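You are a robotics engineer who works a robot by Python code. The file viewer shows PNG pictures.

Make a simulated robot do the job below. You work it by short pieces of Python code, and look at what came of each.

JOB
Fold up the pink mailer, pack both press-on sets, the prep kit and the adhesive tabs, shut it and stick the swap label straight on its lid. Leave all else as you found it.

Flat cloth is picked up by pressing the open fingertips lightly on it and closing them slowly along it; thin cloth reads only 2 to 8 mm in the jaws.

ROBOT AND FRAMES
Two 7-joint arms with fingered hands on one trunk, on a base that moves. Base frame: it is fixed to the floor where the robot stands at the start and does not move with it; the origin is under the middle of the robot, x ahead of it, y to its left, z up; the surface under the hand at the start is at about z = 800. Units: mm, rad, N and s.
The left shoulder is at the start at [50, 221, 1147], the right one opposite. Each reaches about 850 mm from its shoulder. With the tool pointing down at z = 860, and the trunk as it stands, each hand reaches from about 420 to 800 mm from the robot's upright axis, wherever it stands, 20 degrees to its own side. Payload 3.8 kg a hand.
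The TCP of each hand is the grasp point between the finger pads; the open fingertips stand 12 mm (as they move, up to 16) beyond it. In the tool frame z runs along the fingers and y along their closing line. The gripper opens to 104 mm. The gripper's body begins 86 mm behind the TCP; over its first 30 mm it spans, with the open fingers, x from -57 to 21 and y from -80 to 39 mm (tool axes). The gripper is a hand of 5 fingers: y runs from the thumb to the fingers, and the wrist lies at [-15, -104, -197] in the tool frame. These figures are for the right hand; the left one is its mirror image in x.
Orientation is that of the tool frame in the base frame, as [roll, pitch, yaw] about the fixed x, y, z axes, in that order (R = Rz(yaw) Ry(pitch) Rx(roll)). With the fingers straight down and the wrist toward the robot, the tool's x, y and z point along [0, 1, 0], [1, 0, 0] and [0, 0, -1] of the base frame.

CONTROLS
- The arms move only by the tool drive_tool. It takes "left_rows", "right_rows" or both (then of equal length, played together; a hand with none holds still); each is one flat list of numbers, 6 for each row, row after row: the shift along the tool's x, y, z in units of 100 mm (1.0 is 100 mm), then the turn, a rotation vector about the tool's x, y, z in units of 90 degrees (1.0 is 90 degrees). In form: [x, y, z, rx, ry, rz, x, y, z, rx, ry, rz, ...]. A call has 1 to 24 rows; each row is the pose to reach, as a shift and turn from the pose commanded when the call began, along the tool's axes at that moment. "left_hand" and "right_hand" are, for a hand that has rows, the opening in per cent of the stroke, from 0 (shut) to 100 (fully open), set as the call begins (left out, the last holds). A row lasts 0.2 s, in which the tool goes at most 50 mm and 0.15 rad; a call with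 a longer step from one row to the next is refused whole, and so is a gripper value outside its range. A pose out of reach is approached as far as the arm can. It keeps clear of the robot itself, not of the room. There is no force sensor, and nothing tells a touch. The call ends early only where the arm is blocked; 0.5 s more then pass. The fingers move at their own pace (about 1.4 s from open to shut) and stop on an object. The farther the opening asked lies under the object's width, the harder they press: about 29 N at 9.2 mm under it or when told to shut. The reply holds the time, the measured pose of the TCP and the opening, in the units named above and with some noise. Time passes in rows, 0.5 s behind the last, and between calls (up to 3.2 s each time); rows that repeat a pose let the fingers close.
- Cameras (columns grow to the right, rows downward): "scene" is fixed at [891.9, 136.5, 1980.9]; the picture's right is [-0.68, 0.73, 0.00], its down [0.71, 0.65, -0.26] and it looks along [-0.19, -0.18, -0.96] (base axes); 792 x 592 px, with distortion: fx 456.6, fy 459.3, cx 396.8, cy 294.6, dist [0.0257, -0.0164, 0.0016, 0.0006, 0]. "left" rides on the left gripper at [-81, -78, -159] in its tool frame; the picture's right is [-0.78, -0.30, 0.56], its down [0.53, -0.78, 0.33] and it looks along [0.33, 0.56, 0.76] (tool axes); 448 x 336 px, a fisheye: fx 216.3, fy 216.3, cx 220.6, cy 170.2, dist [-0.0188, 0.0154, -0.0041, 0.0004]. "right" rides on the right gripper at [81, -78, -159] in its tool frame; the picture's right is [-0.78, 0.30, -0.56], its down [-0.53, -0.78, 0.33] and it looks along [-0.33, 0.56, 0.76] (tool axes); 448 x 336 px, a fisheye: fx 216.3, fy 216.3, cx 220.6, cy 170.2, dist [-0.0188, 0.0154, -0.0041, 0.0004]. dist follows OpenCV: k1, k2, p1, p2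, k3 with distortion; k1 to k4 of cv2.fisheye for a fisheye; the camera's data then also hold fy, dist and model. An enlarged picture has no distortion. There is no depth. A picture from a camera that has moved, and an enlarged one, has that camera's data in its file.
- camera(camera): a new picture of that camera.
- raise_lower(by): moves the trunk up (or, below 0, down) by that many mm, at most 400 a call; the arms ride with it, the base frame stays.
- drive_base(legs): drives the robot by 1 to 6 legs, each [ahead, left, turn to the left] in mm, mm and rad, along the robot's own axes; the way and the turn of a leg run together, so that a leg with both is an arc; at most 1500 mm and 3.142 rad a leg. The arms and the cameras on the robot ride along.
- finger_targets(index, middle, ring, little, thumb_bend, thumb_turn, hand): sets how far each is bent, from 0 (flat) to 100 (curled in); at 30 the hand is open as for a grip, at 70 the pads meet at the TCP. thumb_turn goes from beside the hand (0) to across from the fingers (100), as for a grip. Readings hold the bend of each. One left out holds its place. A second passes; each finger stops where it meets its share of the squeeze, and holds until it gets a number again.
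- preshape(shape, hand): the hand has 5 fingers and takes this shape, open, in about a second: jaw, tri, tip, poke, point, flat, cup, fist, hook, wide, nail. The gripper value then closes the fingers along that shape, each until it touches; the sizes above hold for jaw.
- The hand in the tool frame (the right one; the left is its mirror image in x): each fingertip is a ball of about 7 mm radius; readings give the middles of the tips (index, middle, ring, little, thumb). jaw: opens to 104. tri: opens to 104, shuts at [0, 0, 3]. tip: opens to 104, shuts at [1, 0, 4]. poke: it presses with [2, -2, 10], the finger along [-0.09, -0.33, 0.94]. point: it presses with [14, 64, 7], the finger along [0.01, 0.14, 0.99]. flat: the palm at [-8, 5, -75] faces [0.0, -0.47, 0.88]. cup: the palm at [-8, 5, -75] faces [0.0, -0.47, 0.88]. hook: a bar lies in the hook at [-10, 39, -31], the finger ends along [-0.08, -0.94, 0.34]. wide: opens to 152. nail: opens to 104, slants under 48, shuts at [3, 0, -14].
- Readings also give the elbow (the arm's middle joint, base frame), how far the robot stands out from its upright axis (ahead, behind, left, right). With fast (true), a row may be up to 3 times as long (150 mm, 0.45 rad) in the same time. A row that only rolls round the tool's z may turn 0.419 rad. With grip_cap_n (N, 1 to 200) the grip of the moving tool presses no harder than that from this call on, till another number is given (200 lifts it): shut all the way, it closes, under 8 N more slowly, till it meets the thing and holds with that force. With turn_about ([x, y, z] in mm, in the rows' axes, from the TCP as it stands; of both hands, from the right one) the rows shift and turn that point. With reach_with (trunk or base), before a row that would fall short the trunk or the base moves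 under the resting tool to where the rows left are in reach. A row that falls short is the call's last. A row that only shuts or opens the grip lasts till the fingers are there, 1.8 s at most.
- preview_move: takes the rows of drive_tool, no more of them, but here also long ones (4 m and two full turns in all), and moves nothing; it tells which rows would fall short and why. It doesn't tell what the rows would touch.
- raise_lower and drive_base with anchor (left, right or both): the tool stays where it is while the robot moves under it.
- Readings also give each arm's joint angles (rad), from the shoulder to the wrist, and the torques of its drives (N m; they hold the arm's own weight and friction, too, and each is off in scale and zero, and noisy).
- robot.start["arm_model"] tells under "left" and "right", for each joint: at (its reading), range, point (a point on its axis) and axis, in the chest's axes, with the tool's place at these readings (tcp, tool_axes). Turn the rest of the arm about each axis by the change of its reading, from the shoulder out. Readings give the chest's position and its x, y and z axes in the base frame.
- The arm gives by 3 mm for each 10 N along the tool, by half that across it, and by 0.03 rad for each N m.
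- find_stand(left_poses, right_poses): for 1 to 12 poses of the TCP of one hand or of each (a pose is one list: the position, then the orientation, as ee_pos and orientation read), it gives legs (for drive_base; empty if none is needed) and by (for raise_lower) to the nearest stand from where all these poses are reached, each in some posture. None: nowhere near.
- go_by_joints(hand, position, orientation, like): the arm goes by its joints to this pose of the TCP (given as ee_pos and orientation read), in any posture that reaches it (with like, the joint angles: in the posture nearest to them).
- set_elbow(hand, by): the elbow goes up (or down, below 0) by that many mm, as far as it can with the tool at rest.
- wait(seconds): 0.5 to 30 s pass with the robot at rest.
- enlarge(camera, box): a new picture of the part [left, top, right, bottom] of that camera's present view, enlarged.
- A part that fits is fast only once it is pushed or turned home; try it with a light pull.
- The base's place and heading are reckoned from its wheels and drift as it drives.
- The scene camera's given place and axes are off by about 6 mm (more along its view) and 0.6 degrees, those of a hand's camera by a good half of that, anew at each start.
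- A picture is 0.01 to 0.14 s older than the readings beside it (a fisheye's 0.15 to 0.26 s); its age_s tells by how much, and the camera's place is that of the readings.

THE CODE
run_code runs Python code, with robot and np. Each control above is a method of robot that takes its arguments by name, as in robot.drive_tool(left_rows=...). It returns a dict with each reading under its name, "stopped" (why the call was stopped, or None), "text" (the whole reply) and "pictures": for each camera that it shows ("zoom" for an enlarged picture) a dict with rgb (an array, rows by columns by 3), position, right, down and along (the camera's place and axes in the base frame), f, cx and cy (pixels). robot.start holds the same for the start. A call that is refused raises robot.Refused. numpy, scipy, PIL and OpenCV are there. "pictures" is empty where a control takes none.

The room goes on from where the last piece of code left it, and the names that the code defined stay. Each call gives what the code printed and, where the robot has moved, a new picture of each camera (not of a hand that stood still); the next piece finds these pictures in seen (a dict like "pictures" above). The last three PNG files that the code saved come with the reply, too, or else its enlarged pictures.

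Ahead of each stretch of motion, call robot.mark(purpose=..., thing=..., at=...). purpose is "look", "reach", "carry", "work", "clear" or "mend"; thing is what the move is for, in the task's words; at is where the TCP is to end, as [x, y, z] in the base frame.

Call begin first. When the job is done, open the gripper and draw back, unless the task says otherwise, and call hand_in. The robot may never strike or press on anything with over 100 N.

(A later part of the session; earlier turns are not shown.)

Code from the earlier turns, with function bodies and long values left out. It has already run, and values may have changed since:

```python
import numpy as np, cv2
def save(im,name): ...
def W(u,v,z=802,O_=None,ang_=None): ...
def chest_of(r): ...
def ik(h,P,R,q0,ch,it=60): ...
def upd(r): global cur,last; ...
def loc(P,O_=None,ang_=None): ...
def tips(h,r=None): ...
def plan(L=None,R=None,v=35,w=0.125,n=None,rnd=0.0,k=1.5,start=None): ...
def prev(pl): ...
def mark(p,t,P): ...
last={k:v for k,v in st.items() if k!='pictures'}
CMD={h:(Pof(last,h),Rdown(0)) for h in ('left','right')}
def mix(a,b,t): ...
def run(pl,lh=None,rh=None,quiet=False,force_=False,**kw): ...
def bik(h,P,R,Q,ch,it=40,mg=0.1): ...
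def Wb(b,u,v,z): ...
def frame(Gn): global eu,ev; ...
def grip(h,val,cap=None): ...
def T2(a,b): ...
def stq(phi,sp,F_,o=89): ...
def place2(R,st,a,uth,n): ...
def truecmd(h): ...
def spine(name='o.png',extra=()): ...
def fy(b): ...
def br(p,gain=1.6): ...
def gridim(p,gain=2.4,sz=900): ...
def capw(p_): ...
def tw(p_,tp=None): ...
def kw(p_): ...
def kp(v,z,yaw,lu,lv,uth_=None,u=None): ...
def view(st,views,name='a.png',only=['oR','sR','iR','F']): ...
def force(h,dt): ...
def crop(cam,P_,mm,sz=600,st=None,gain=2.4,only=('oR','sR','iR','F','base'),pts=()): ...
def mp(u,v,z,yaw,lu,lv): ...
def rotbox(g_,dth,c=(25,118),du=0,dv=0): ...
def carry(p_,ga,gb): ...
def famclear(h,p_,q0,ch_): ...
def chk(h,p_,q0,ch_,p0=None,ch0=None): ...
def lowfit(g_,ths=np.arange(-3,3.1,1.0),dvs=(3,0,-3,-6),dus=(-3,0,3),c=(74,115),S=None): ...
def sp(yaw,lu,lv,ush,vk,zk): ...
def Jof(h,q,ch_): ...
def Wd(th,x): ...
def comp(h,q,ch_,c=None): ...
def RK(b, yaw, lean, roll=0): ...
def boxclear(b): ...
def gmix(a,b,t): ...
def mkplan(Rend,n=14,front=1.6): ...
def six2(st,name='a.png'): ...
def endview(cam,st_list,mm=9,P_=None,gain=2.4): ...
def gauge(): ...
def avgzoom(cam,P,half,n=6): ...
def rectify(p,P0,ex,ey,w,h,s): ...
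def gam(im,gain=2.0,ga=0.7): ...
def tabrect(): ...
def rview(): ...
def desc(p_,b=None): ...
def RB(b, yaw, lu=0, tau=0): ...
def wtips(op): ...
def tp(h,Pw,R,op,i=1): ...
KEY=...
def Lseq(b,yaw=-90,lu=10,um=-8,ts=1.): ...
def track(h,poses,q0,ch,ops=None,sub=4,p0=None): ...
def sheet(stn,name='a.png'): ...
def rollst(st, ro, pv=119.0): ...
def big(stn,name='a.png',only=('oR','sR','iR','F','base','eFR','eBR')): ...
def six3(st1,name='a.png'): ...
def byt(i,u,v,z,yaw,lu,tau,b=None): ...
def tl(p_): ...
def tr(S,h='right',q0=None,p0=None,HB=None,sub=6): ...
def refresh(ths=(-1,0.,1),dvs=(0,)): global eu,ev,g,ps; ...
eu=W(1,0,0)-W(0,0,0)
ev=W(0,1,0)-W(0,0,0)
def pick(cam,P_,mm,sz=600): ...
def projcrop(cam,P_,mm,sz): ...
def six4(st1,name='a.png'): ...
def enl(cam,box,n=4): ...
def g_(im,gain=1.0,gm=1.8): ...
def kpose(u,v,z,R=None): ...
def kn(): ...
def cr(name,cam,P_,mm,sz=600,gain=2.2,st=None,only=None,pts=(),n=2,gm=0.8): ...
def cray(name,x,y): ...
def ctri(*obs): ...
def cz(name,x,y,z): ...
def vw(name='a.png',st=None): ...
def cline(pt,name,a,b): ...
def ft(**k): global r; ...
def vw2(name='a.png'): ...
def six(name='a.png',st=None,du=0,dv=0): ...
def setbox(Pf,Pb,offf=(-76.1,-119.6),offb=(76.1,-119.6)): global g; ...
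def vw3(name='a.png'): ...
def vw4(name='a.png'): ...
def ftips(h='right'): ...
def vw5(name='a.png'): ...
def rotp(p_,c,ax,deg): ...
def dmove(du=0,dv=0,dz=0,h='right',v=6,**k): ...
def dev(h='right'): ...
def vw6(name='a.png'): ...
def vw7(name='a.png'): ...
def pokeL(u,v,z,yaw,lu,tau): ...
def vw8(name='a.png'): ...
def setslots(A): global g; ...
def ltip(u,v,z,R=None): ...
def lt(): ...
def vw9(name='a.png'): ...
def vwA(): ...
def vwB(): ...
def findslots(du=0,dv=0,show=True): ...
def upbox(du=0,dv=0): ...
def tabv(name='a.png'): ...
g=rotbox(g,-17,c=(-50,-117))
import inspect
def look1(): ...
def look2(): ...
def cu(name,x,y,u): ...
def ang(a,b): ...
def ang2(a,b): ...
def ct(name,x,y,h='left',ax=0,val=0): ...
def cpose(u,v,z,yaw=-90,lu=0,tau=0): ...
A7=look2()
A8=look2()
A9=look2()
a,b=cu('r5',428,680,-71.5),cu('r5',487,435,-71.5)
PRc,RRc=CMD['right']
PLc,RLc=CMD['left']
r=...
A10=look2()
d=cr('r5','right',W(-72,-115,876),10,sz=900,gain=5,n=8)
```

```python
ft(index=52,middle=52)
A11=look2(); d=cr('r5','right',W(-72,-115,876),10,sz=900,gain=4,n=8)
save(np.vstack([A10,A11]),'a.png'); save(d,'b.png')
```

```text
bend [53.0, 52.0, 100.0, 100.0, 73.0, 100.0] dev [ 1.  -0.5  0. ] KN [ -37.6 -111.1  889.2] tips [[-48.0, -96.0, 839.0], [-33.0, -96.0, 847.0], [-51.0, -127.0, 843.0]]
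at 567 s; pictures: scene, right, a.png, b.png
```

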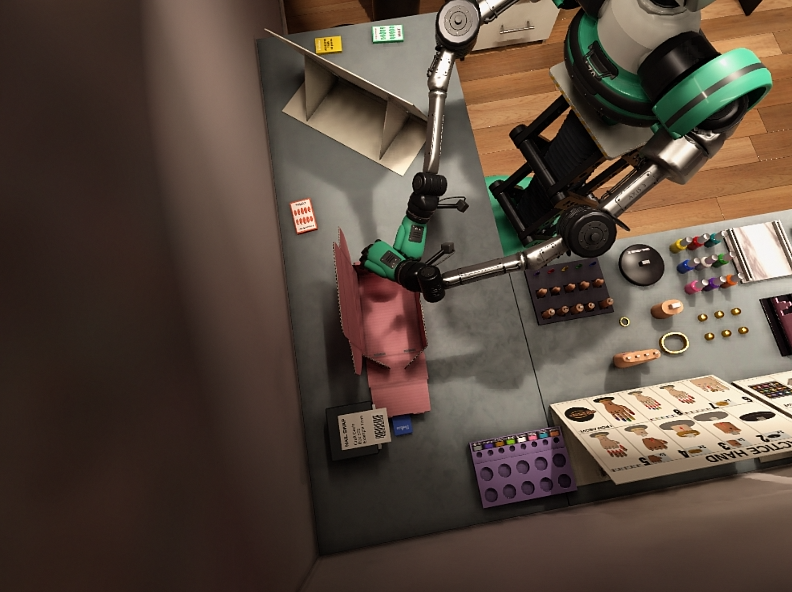

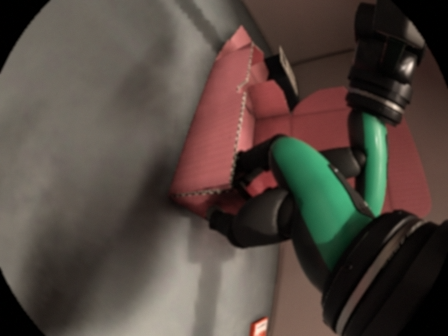

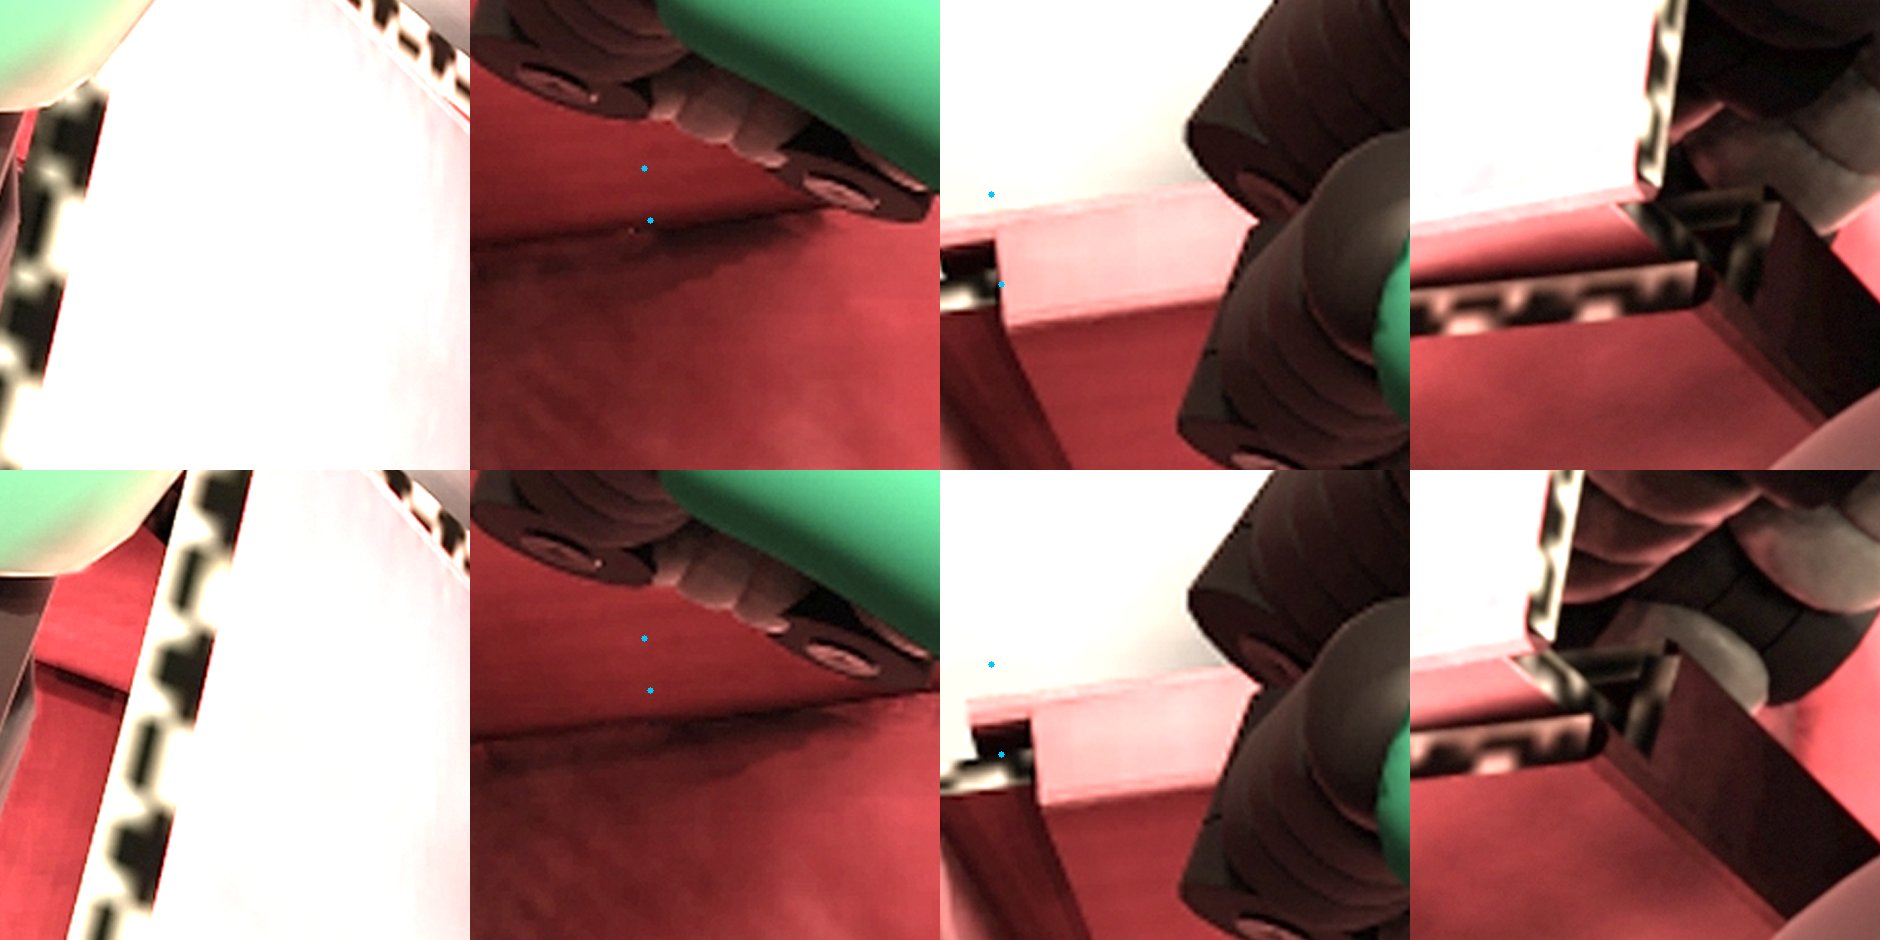

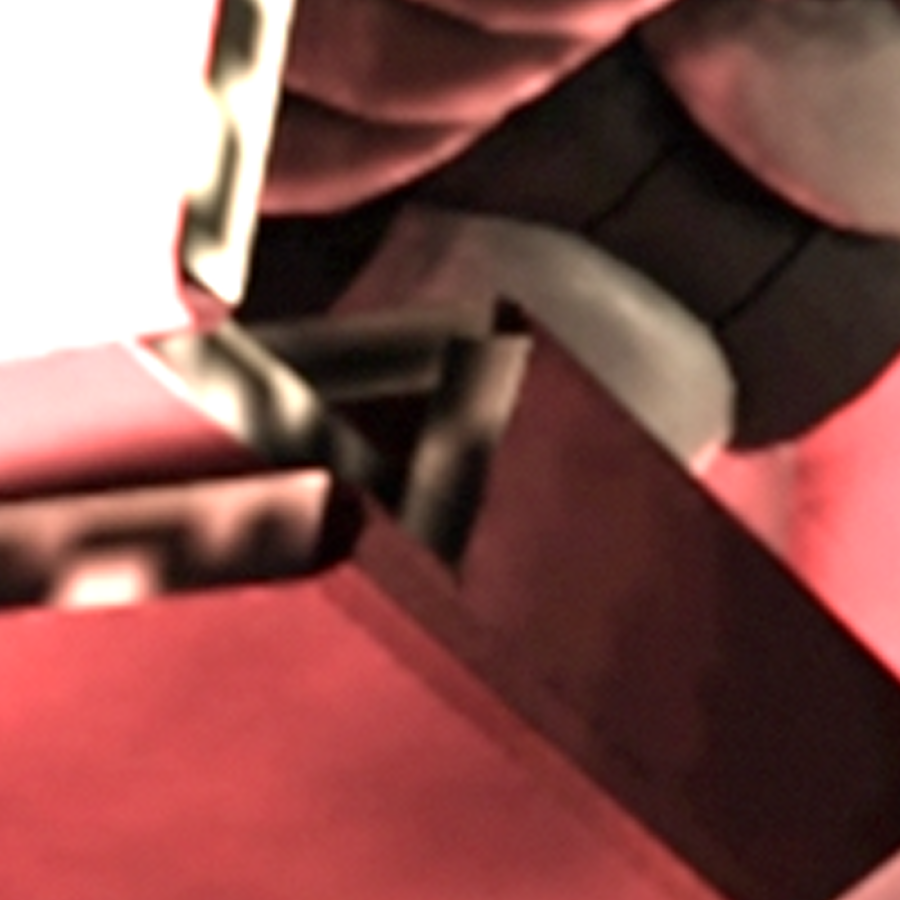

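```python
print(upbox(),g['x'],g['y'],g['th'])
```

```text
sep 78.3
dth 0.17 centre moved [0.3 2.3]
True 709.3159679129611 -61.99035185256843 -39.53847175453849
at 567 s; pictures: s.png
```

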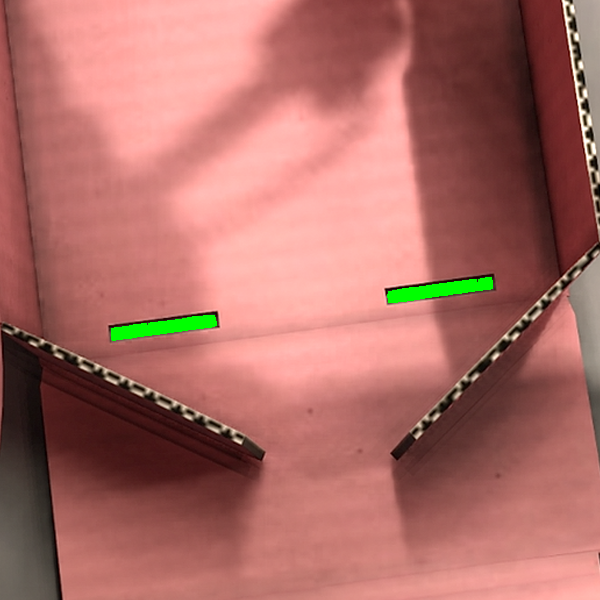

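```python
ch=chest_of(last)
print(KEY); print([ (op,wtips(op).round().tolist()) for op in (0,20,45,70)])
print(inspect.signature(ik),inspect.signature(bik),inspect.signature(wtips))
for (x,y,th) in [(600,-30,-30),(560,-20,-30),(560,-20,-20),(530,-10,-25),(530,-10,-15),(560,-40,-15),(520,-30,-10),(560,20,-25),(580,0,-25)]:
    b=dict(g,x=x,y=y,th=th,oL=8,eFL=58)
    o,q,el=tr([carry(CMD['right'],g,b)],sub=12)
    print((x,y,th),'R',o,q,el,'box',boxclear(b)[0].round(),boxclear(b)[1].tolist())
```

```text
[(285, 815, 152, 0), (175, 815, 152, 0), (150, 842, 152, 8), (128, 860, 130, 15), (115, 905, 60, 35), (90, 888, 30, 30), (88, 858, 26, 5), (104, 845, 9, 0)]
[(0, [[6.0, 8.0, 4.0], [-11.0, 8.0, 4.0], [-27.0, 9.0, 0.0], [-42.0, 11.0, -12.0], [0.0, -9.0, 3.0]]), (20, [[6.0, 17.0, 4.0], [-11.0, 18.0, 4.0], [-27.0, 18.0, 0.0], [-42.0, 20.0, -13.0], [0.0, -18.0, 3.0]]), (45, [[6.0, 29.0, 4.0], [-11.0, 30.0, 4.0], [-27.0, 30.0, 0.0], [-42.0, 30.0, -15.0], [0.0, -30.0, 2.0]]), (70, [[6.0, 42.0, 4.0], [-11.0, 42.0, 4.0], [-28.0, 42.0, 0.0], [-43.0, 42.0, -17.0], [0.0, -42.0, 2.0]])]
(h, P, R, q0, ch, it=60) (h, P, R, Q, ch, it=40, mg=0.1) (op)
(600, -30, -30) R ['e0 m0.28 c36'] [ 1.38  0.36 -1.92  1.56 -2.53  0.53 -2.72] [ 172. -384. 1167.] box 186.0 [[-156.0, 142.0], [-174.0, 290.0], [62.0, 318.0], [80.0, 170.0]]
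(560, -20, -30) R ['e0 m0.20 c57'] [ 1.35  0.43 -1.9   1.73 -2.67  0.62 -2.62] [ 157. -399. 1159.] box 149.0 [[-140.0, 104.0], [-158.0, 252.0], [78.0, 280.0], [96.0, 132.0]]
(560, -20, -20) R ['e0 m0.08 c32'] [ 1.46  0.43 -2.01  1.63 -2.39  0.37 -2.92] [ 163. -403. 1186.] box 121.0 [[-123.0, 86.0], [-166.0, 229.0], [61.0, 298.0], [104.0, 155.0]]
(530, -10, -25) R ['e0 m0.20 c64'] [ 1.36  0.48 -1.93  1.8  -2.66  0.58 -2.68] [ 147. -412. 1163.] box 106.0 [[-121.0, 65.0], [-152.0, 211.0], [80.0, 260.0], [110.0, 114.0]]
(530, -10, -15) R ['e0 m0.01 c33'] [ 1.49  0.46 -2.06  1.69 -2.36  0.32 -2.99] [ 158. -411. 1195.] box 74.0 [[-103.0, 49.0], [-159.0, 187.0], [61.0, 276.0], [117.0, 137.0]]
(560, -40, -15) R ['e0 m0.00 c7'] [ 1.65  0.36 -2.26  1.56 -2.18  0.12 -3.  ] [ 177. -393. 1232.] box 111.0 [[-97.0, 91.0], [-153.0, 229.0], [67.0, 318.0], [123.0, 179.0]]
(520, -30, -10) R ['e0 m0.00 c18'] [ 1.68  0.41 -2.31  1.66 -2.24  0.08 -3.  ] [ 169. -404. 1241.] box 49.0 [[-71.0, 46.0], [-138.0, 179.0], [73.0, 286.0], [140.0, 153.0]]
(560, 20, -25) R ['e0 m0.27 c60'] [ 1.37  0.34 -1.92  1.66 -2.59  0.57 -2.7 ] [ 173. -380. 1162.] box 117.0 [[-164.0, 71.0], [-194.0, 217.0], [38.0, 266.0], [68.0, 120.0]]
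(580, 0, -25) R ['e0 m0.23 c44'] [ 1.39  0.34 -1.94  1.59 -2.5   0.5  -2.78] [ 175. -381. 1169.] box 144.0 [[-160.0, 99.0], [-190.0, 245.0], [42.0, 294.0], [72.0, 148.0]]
at 567 s; pictures: none, as the robot has not moved
```

```python
gT=dict(g,x=550.,y=-25.,th=-25.,oL=8)
def gmix(a,b,t): return dict(a,**{k:a[k]+(b[k]-a[k])*t for k in('x','y','th')})
def relp(b,u,v,z,R): return (Wb(b,u,v,z),R)
g0=dict(g); PL0=CMD['left']; PR0=CMD['right']
Lp=[(PL0[0]+[0,0,40]+10*ev-5*eu,PL0[1])]; Rp=[PR0]
Lend=(Wb(gT,0,160,935),RB(gT,0,0,0)); Lrel=carry(Lend,gT,g0); Lst=Lp[0]
for t in (0.25,0.5,0.75,1):
    b=gmix(g0,gT,t); Rp.append(carry(PR0,g0,b)); m_=mix(Lst,Lrel,t); Lp.append(carry((m_[0]+[0,0,15*np.sin(np.pi*t)]-12*np.sin(np.pi*t)*eu,m_[1]),g0,b))
print(tr(Rp,'right')); print(tr(Lp,'left'))
for p_,t in zip(Lp[1:],(0.25,0.5,0.75,1)):
    b=gmix(g0,gT,t); q_=carry(p_,b,g0); print(desc(q_),'cam',loc(q_[0]+q_[1]@[-81,-78,-159]).round(),'pinky',loc(q_[0]+q_[1]@[58,30,-50]).round())
print('Rcam',loc(PR0[0]+PR0[1]@[81,-78,-159]).round())
pl=plan(L=Lp,R=Rp,v=22); print(len(pl['left'])); prev(pl)
```

```text
(['e0 m0.14 c29', 'e0 m0.21 c26', 'e0 m0.25 c27', 'e0 m0.26 c36', 'e0 m0.25 c48'], array([ 1.39,  0.47, -1.94,  1.73, -2.58,  0.51, -2.75]), array([ 150., -411., 1170.]))
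(['e0 m0.78 c318', 'e0 m1.13 c306', 'e0 m1.01 c284', 'e0 m0.85 c275', 'e0 m0.75 c273'], array([ 1.1 ,  1.24, -1.28,  1.76,  1.02, -0.84,  0.6 ]), array([ 301.,  407., 1191.]))
([3.0, -37.0, 943.0], 'y', [0.77, -0.57, 0.29], 'z', [0.26, -0.12, -0.96]) cam [-146.  -40. 1068.] pinky [  46.   -1. 1002.]
([-5.0, 28.0, 948.0], 'y', [0.9, -0.4, 0.2], 'z', [0.19, -0.06, -0.98]) cam [-137.   -5. 1087.] pinky [  36.   73. 1004.]
([-5.0, 94.0, 945.0], 'y', [0.97, -0.2, 0.1], 'z', [0.1, -0.02, -1.0]) cam [-113.   34. 1095.] pinky [ 32. 146. 997.]
([-0.0, 160.0, 935.0], 'y', [1.0, -0.0, 0.0], 'z', [0.0, -0.0, -1.0]) cam [ -78.   79. 1094.] pinky [ 30. 218. 985.]
Rcam [-199. -189.  955.]
16
PREVIEW every row is in reach
left fingertips at the last pose, as now bent (base frame): [[617.0, 118.0, 932.0], [618.0, 130.0, 982.0], [622.0, 146.0, 990.0], [626.0, 157.0, 996.0], [612.0, 116.0, 976.0]]
right fingertips at the last pose, as now bent (base frame): [[463.0, -93.0, 839.0], [477.0, -99.0, 846.0], [446.0, -125.0, 913.0], [449.0, -133.0, 920.0], [447.0, -120.0, 843.0]]
at 567 s; pictures: scene
```

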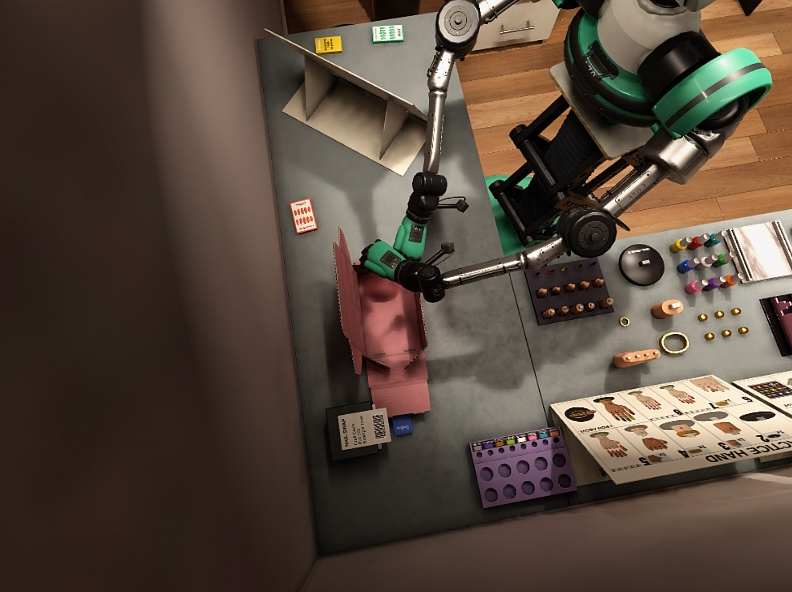

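```python
mark('carry','pink mailer',Rp[-1][0])
r=run(plan(L=[Lp[0]],R=[PR0],v=22),quiet=True,grip_cap_n=18)
ft(index=61,middle=60,thumb_bend=77)
r=run(plan(L=Lp[1:],R=Rp[1:],v=20),quiet=True)
print(r['stopped'],dev('left'),dev('right'),r['right_bend'])
g=dict(gT); frame(g); print(upbox(),g['x'],g['y'],g['th'])
print(loc(tips('right'))[[0,1,4]].round(1))
a=cr('s3','scene',W(0,150,840),140,sz=800,gain=1.8,n=3)
d=cr('r5','right',W(-72,-115,876),12,sz=800,gain=3,n=4)
save(np.hstack([a,d]),'a.png')
```

```text
bend [59.0, 56.0, 100.0, 100.0, 76.0, 100.0] dev [1. 0. 0.] KN [ -38.3 -112.8  889.2] tips [[-51.0, -104.0, 841.0], [-35.0, -102.0, 845.0], [-52.0, -123.0, 845.0]]
None [-1.2  0.9 -0.3] [-0.4 -0.  -0.7] [55.0, 58.0, 100.0, 100.0, 76.0, 100.0]
slots found 1
False 550.0 -25.0 -25.0
[[ -49.7 -100.5  840.2]
 [ -35.7 -107.   845.7]
 [ -53.8 -120.1  845.3]]
at 573 s; pictures: scene, right, left, s.png, a.png
```

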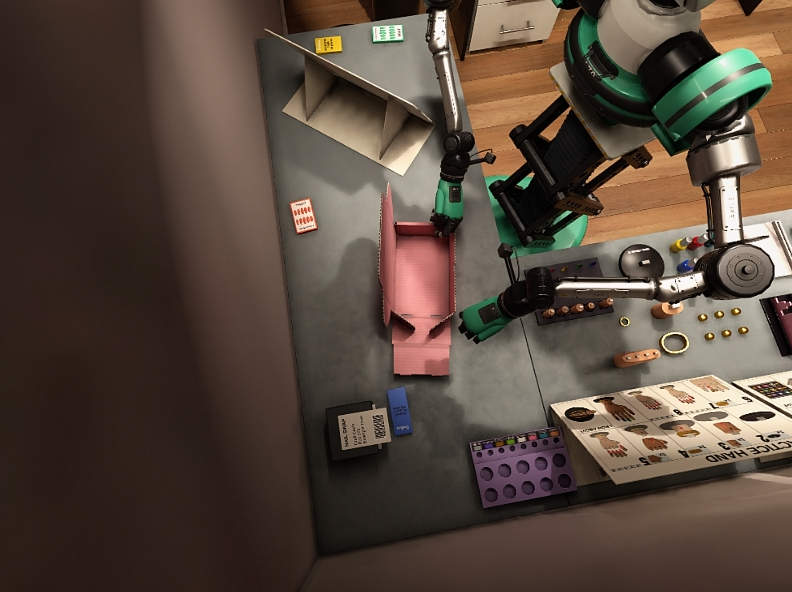

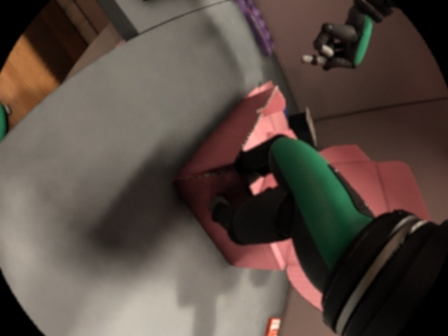

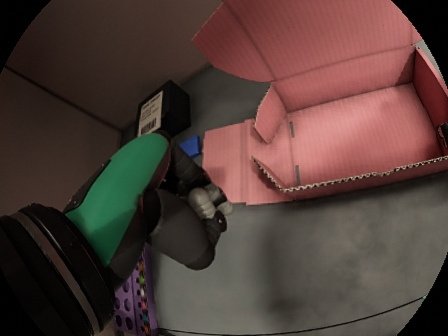

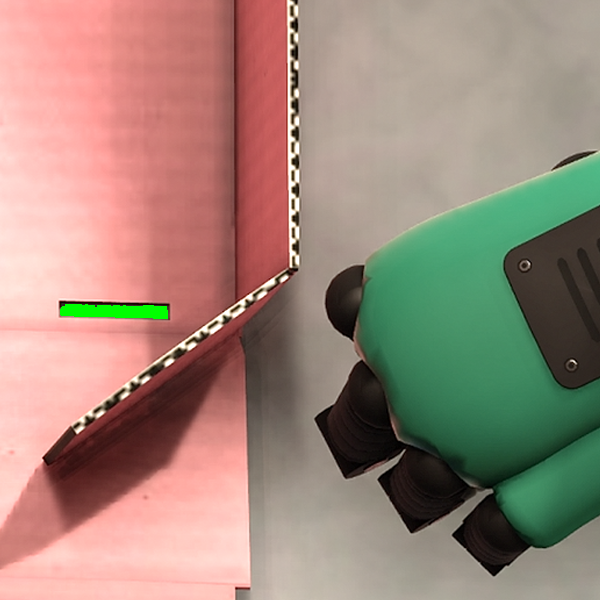

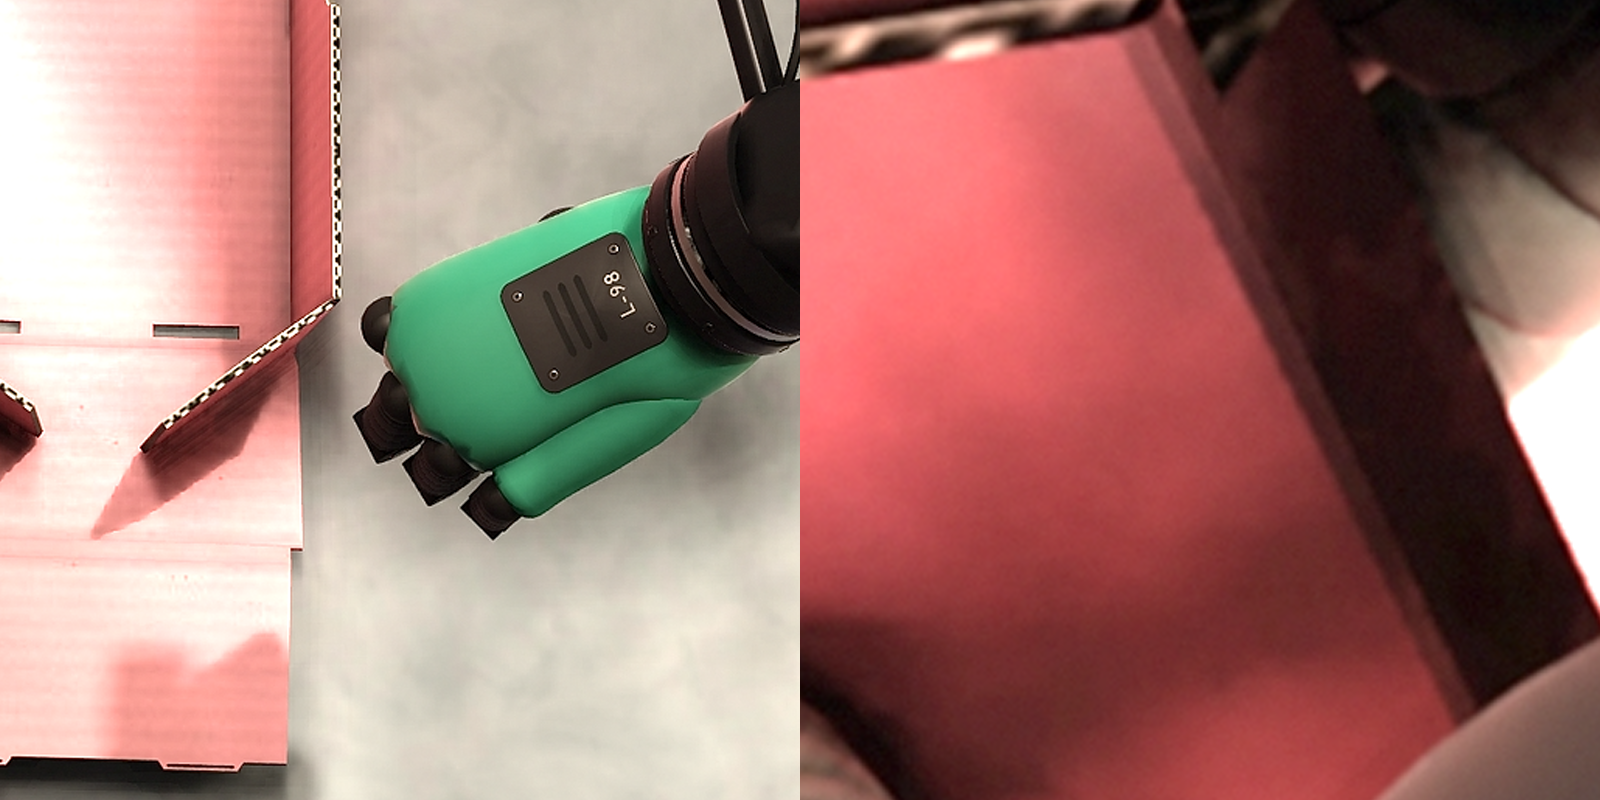

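```python
c1=cz('s3',196,331,804); print(c1)
g=dict(g,th=-48.); a_=np.radians(g['th']); g['x'],g['y']=c1[:2]+39.5*np.array([np.cos(a_),np.sin(a_)])-112*np.array([-np.sin(a_),np.cos(a_)]); frame(g)
print(upbox(),g['x'],g['y'],g['th'])
print(loc(tips('right'))[[0,1,4]].round(1))
d=cr('r5','right',W(-72,-115,876),12,sz=600,gain=3,n=4)
b=cr('s6','scene',W(10,-108,830),75,sz=600,gain=2.2,n=5)
c=cr('l6','left',W(20,-110,830),70,sz=600,gain=2.5,n=4)
save(np.hstack([d,b,c]),'a.png')
```

```text
[634.91  39.89 804.  ]
sep 77.9
dth -0.69 centre moved [-1.8 -0. ]
True 576.8512684225481 -63.05722022678207 -48.688126665536906
[[ -51.4 -107.   840.2]
 [ -36.  -107.3  845.7]
 [ -47.4 -126.6  845.3]]
at 573 s; pictures: s.png, a.png
```

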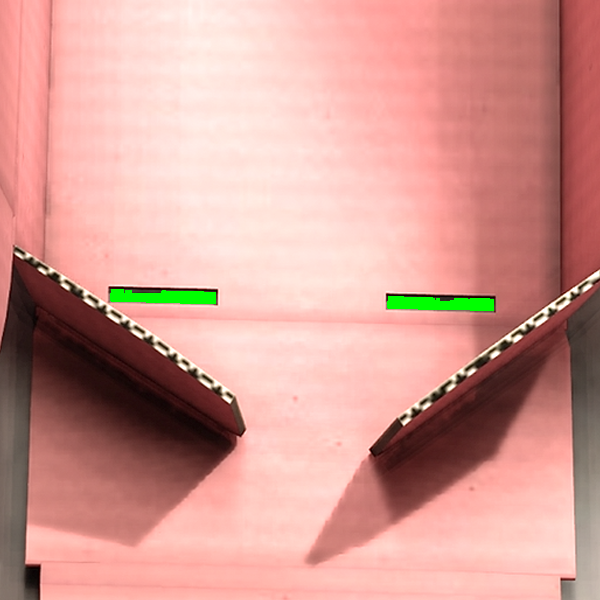

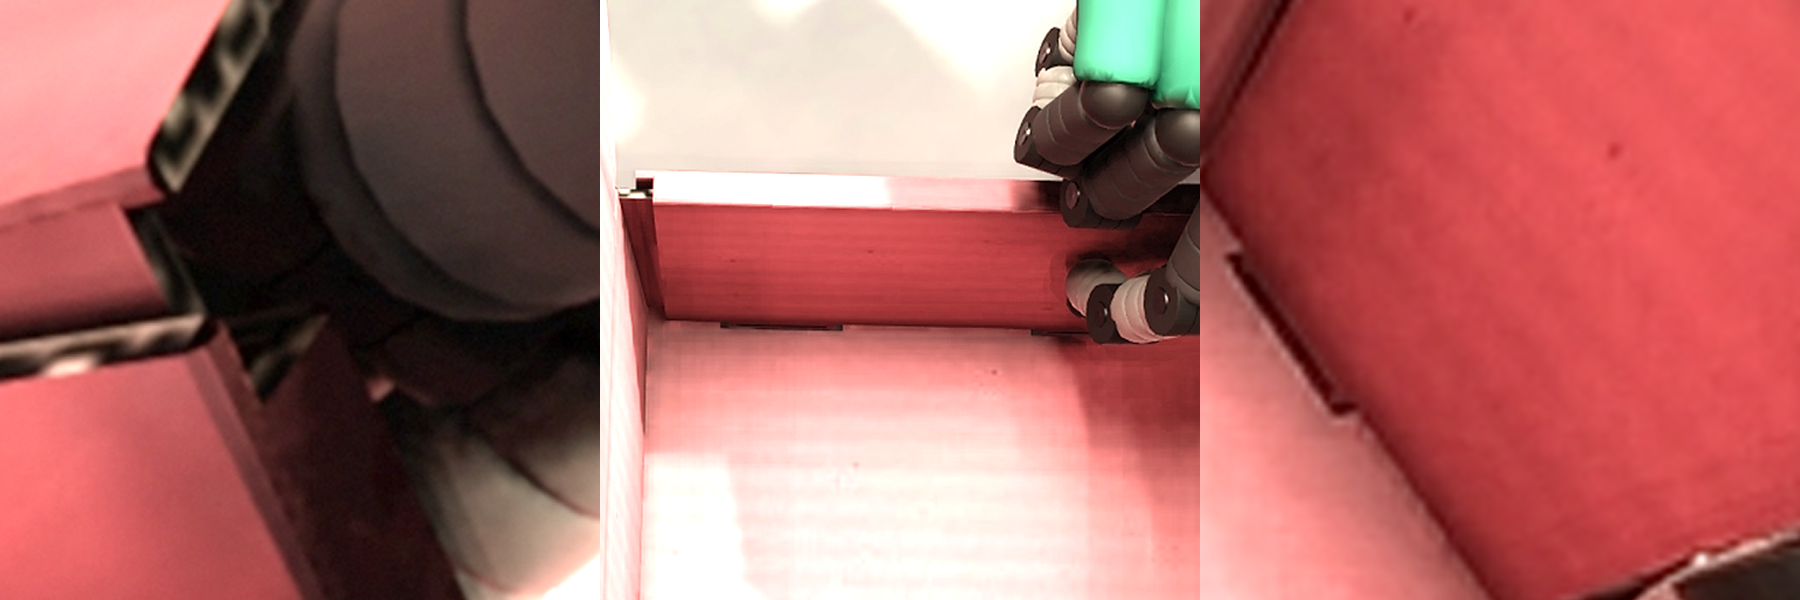

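```python
a,b=cu('r5',262,402,-71.5),cu('r5',328,315,-71.5); print('spine',a.round(1),b.round(1),ang2(a,b))
print(desc(CMD['right']))
ch=chest_of(last)
for vv in (-70,-45):
  for (x,y,th) in [(560,-70,0),(560,-60,-10),(540,-80,5),(580,-70,0)]:
    G1=(W(-79,vv,858),RB(g,0,0,0)); b=dict(g,x=x,y=y,th=th)
    S=[(CMD['right'][0]+[0,0,55],CMD['right'][1]),(G1[0]+[0,0,45],G1[1]),G1,carry(G1,g,b)]
    print(vv,(x,y,th),tr(S),boxclear(b)[0].round(),boxclear(b)[1].tolist())
```

```text
spine [ -71.5 -121.2  876.2] [ -71.5 -115.6  877.3] (np.float64(79.3), np.float64(5.6))
([-43.0, -131.0, 845.0], 'y', [-0.26, 0.96, 0.06], 'z', [0.36, 0.15, -0.92])
-70 (560, -70, 0) (['e0 m0.29 c63', 'e0 m0.13 c98', 'e0 m0.09 c100', 'e0 m0.30 c44'], array([ 1.17,  0.39, -1.58,  1.6 , -2.56,  1.04, -2.06]), array([ 150., -385., 1121.])) 62.0 [[-41.0, 92.0], [-130.0, 211.0], [59.0, 353.0], [149.0, 234.0]]
-70 (560, -60, -10) (['e0 m0.29 c63', 'e0 m0.13 c98', 'e0 m0.09 c100', 'e0 m0.20 c63'], array([ 1.14,  0.31, -1.58,  1.61, -2.66,  1.21, -1.84]), array([ 160., -364., 1110.])) 94.0 [[-71.0, 96.0], [-138.0, 229.0], [73.0, 336.0], [140.0, 203.0]]
-70 (540, -80, 5) (['e0 m0.29 c63', 'e0 m0.13 c98', 'e0 m0.09 c100', 'e0 m0.34 c40'], array([ 1.19,  0.48, -1.6 ,  1.66, -2.52,  0.96, -2.15]), array([ 135., -406., 1128.])) 38.0 [[-9.0, 78.0], [-109.0, 189.0], [68.0, 347.0], [167.0, 236.0]]
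-70 (580, -70, 0) (['e0 m0.29 c63', 'e0 m0.13 c98', 'e0 m0.09 c100', 'e0 m0.33 c37'], array([ 1.18,  0.34, -1.57,  1.51, -2.53,  1.01, -2.11]), array([ 159., -374., 1121.])) 77.0 [[-53.0, 107.0], [-142.0, 227.0], [47.0, 369.0], [137.0, 250.0]]
-45 (560, -70, 0) (['e0 m0.29 c63', 'e0 m0.13 c107', 'e0 m0.10 c111', 'e0 m0.28 c55'], array([ 1.17,  0.33, -1.58,  1.58, -2.59,  1.07, -2.03]), array([ 160., -370., 1117.])) 62.0 [[-41.0, 92.0], [-130.0, 211.0], [59.0, 353.0], [149.0, 234.0]]
-45 (560, -60, -10) (['e0 m0.29 c63', 'e0 m0.13 c107', 'e0 m0.10 c111', 'e0 m0.19 c60'], array([ 1.14,  0.24, -1.58,  1.57, -2.67,  1.24, -1.83]), array([ 170., -345., 1107.])) 94.0 [[-71.0, 96.0], [-138.0, 229.0], [73.0, 336.0], [140.0, 203.0]]
-45 (540, -80, 5) (['e0 m0.29 c63', 'e0 m0.13 c107', 'e0 m0.10 c111', 'e0 m0.31 c49'], array([ 1.18,  0.43, -1.6 ,  1.66, -2.55,  1.  , -2.11]), array([ 144., -393., 1123.])) 38.0 [[-9.0, 78.0], [-109.0, 189.0], [68.0, 347.0], [167.0, 236.0]]
-45 (580, -70, 0) (['e0 m0.29 c63', 'e0 m0.13 c107', 'e0 m0.10 c111', 'e0 m0.30 c48'], array([ 1.17,  0.28, -1.57,  1.49, -2.56,  1.04, -2.08]), array([ 168., -358., 1118.])) 77.0 [[-53.0, 107.0], [-142.0, 227.0], [47.0, 369.0], [137.0, 250.0]]
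at 573 s; pictures: none, as the robot has not moved
```

```python
PR0=CMD['right']
mark('clear','right side wall of the mailer',PR0[0]+[0,0,58])
ft(index=50,middle=50,thumb_bend=64)
d=cr('r5','right',W(-72,-115,876),12,sz=600,gain=3,n=3)
b=cr('s6','scene',W(10,-108,830),75,sz=600,gain=2.2,n=4)
c=cr('l6','left',W(20,-110,830),70,sz=600,gain=2.5,n=3)
save(np.hstack([d,b,c]),'a.png')
```

```text
bend [50.0, 50.0, 100.0, 100.0, 64.0, 100.0] dev [-0.3  0.1 -0.8] KN [ -37.1 -114.1  888.4] tips [[-53.0, -102.0, 839.0], [-40.0, -97.0, 846.0], [-39.0, -145.0, 841.0]]
at 574 s; pictures: scene, right, a.png
```

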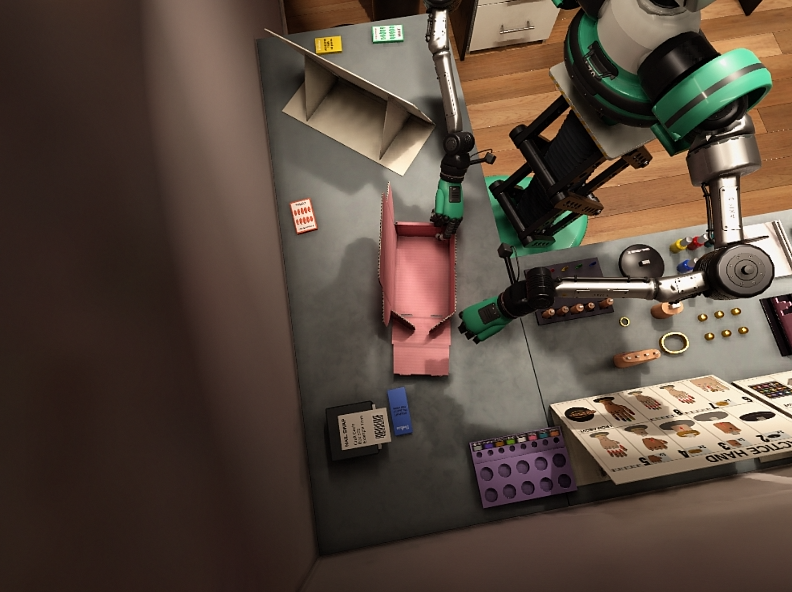

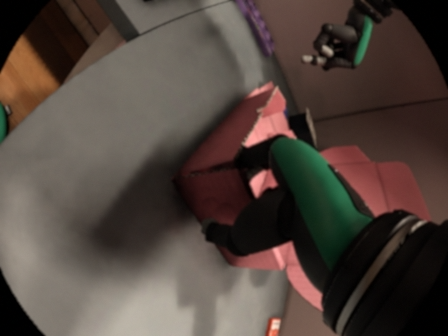

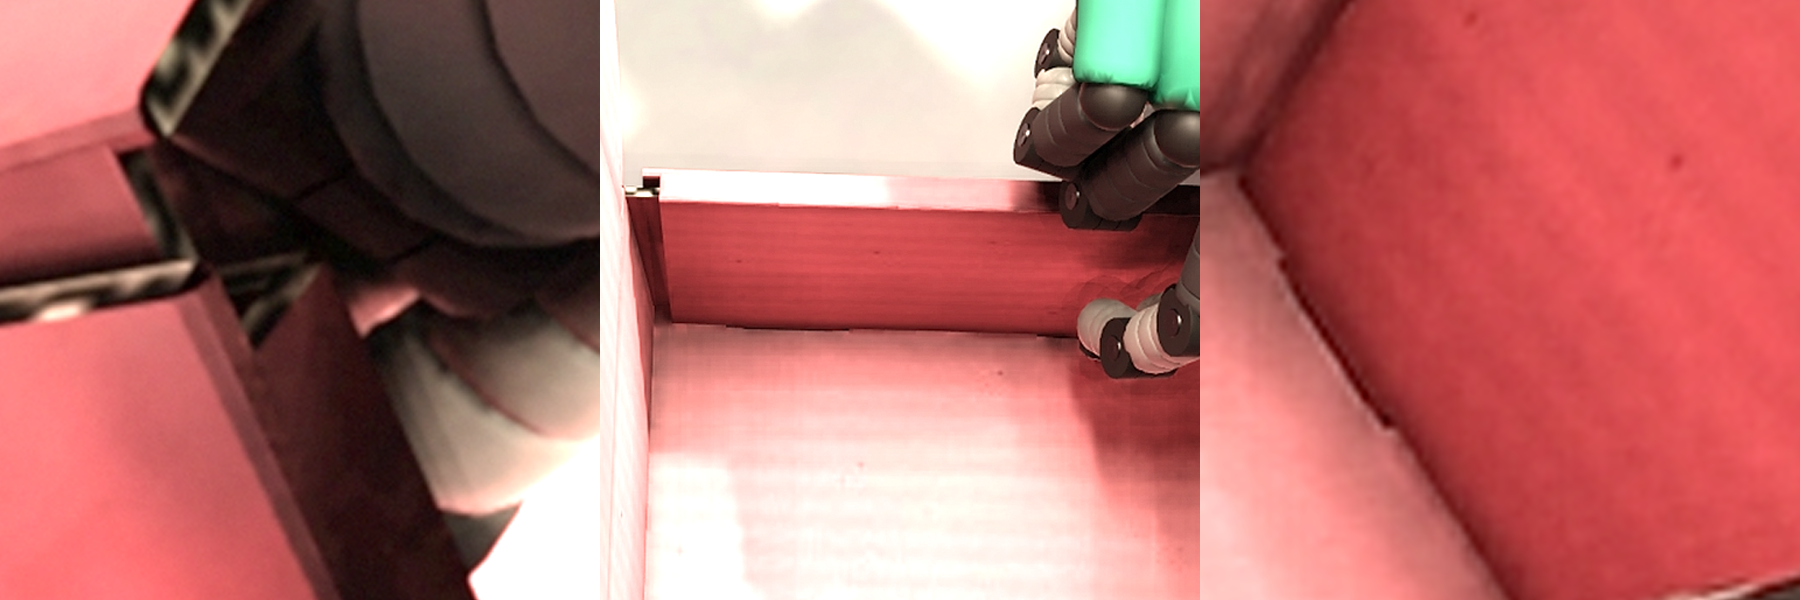

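```python
G1=(W(-81,-45,856),RB(g,0,6,-12))
S=[(PR0[0]+[0,0,25]+10*eu+2*ev,PR0[1]),(PR0[0]+[0,0,72]+12*eu+8*ev,PR0[1])]
print(tr(S+[(G1[0]+[0,0,50],G1[1]),G1]))
r=run(plan(R=S,v=25),quiet=True); print(dev('right'))
r=upd(robot.preshape(shape='jaw',hand='right')); print(r['right_opening'],r['right_bend'])
mark('reach','front wall of the mailer',G1[0])
r=run(plan(R=[(G1[0]+[0,0,48],G1[1])],v=30),rh=45,quiet=True)
print(r['right_opening'],r['right_bend'],loc(tips('right')).round())
print(upbox(),g['x'],g['y'],g['th'])
```

```text
(['e0 m0.29 c47', 'e0 m0.25 c65', 'e0 m0.01 c97', 'e0 m0.00 c99'], array([ 1.08, -0.1 , -1.63,  1.31, -2.86,  1.56, -1.08]), array([ 194., -250., 1093.]))
[-1.  -0.8  0.5]
97.5 [30.0, 30.0, 35.0, 41.0, 35.0, 98.0]
45.9 [52.0, 52.0, 52.0, 52.0, 52.0, 100.0] [[ -52.  -37.  903.]
 [ -51.  -54.  900.]
 [ -51.  -71.  900.]
 [ -50.  -88.  910.]
 [-113.  -43.  897.]]
sep 78.9
dth -0.41 centre moved [-0.6  0. ]
True 576.4387580910893 -62.569624082326186 -49.0935780491811
at 581 s; pictures: scene, right, s.png
```

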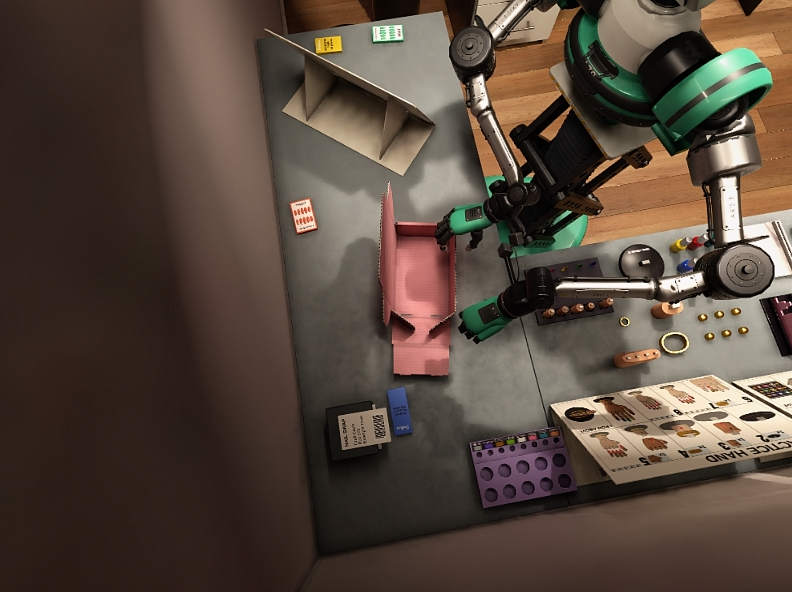

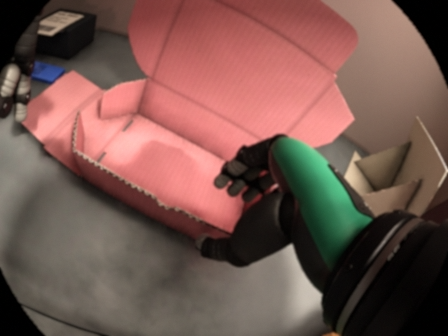

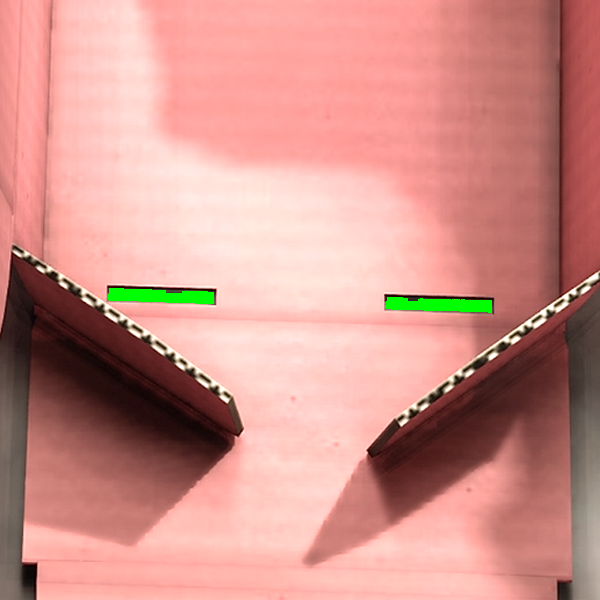

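```python
ch=chest_of(last)
G1=(W(-81,-45,857),RB(g,0,6,-12)); gT=dict(g,x=578.,y=-65.,th=-12.)
S=[G1]+[carry(G1,g,gmix(g,gT,t)) for t in (0.33,0.66,1)]
print(tr(S)); prev(plan(R=S,v=25))
r=run(plan(R=[G1],v=22),rh=22,quiet=True); print(dev('right'),loc(tips('right')).round())
r=grip('right',0,cap=24); print(loc(tips('right')).round(),dev('right'))
print(upbox(),g['x'],g['y'],g['th'])
```

```text
(['e0 m0.10 c100', 'e0 m0.09 c80', 'e0 m0.09 c63', 'e0 m0.14 c60'], array([ 1.3 ,  0.32, -1.82,  1.62, -2.72,  0.95, -1.45]), array([ 175., -371., 1148.]))
PREVIEW every row is in reach
right fingertips at the last pose, as now bent (base frame): [[520.0, -92.0, 857.0], [518.0, -108.0, 854.0], [515.0, -125.0, 853.0], [512.0, -142.0, 863.0], [460.0, -85.0, 851.0]]
[-1.2 -0.9 -0.6] [[-68. -39. 856.]
 [-64. -56. 853.]
 [-63. -73. 852.]
 [-61. -90. 862.]
 [-95. -44. 854.]]
right opening 1.4 None
[[-78. -39. 855.]
 [-77. -56. 850.]
 [-78. -72. 851.]
 [-78. -89. 860.]
 [-90. -45. 854.]] [-0.9 -0.8 -0.8]
sep 77.9
dth -1.92 centre moved [-1.7 -1.9]
True 573.8911666075169 -62.5531410879468 -51.015640502878874
at 583 s; pictures: scene, right, s.png
```

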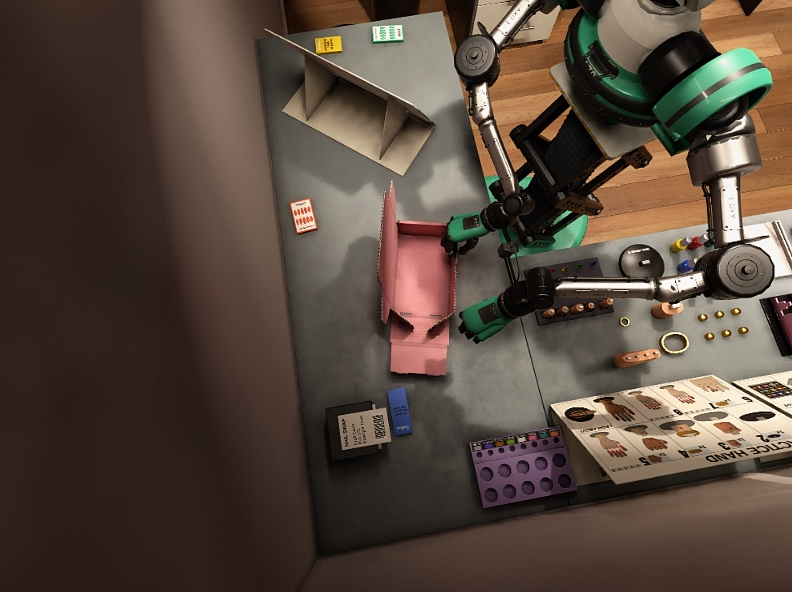

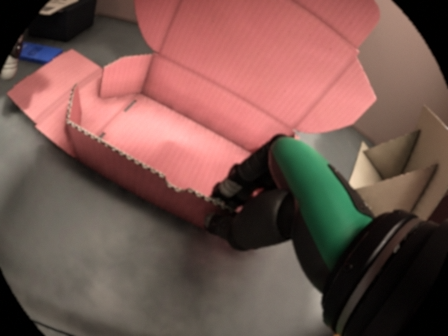

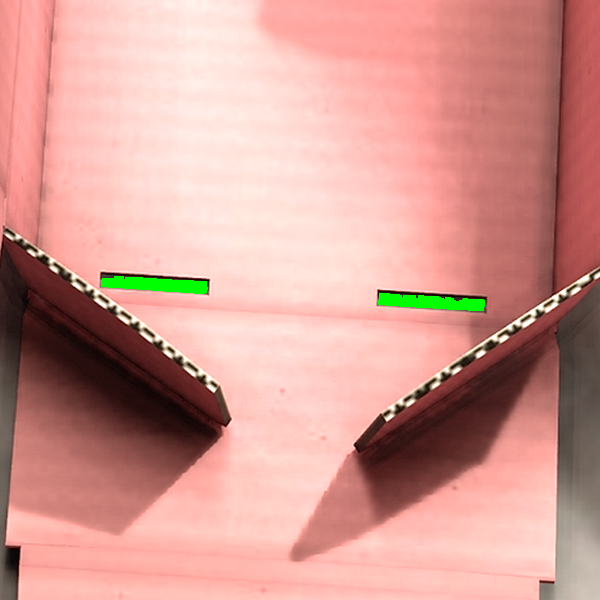

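```python
G1=CMD['right']; g0=dict(g); gT=dict(g,x=578.,y=-65.,th=-12.)
S=[carry(G1,g0,gmix(g0,gT,t)) for t in (0.25,0.5,0.75,1)]
Lend=(Wb(gT,0,178,935),RB(gT,0,0,10))
print(tr(S),tr([Lend],'left'))
mark('carry','pink mailer',S[-1][0])
r=run(plan(R=S,L=[mix(CMD['left'],Lend,t) for t in (0.25,0.5,0.75,1)],v=20,w=0.07),quiet=True); print(dev('right'),dev('left'))
r=upd(robot.preshape(shape='wide',hand='left')); print(r['left_opening'],r['left_fingertips'])
g=dict(gT); frame(g); print(upbox(),g['x'],g['y'],g['th'])
a=cr('s3','scene',W(0,60,840),220,sz=800,gain=1.8,n=3)
b=cr('r3','right',W(0,130,830),110,sz=800,gain=2,n=3)
save(np.hstack([a,b]),'a.png')
```

```text
(['e0 m0.10 c86', 'e0 m0.10 c68', 'e0 m0.11 c62', 'e0 m0.16 c57'], array([ 1.32,  0.32, -1.84,  1.61, -2.7 ,  0.9 , -1.48]), array([ 175., -372., 1152.])) (['e0 m0.73 c271'], array([ 1.04,  1.25, -1.23,  1.78,  0.97, -0.82,  0.91]), array([ 298.,  411., 1188.]))
[ 0.2 -0.8 -1.9] [-0.2 -1.1 -0.7]
144.9 [[-5.9, 79.3, -11.8], [10.5, 78.1, -10.2], [28.0, 74.1, -12.2], [46.7, 69.4, -30.2], [0.9, -79.8, -10.6]]
sep 110.3
dth 1.64 centre moved [40.9 -5.5]
True 616.8629925959845 -78.88744447741709 -10.359331769688248
at 587 s; pictures: scene, right, left, s.png, a.png
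```

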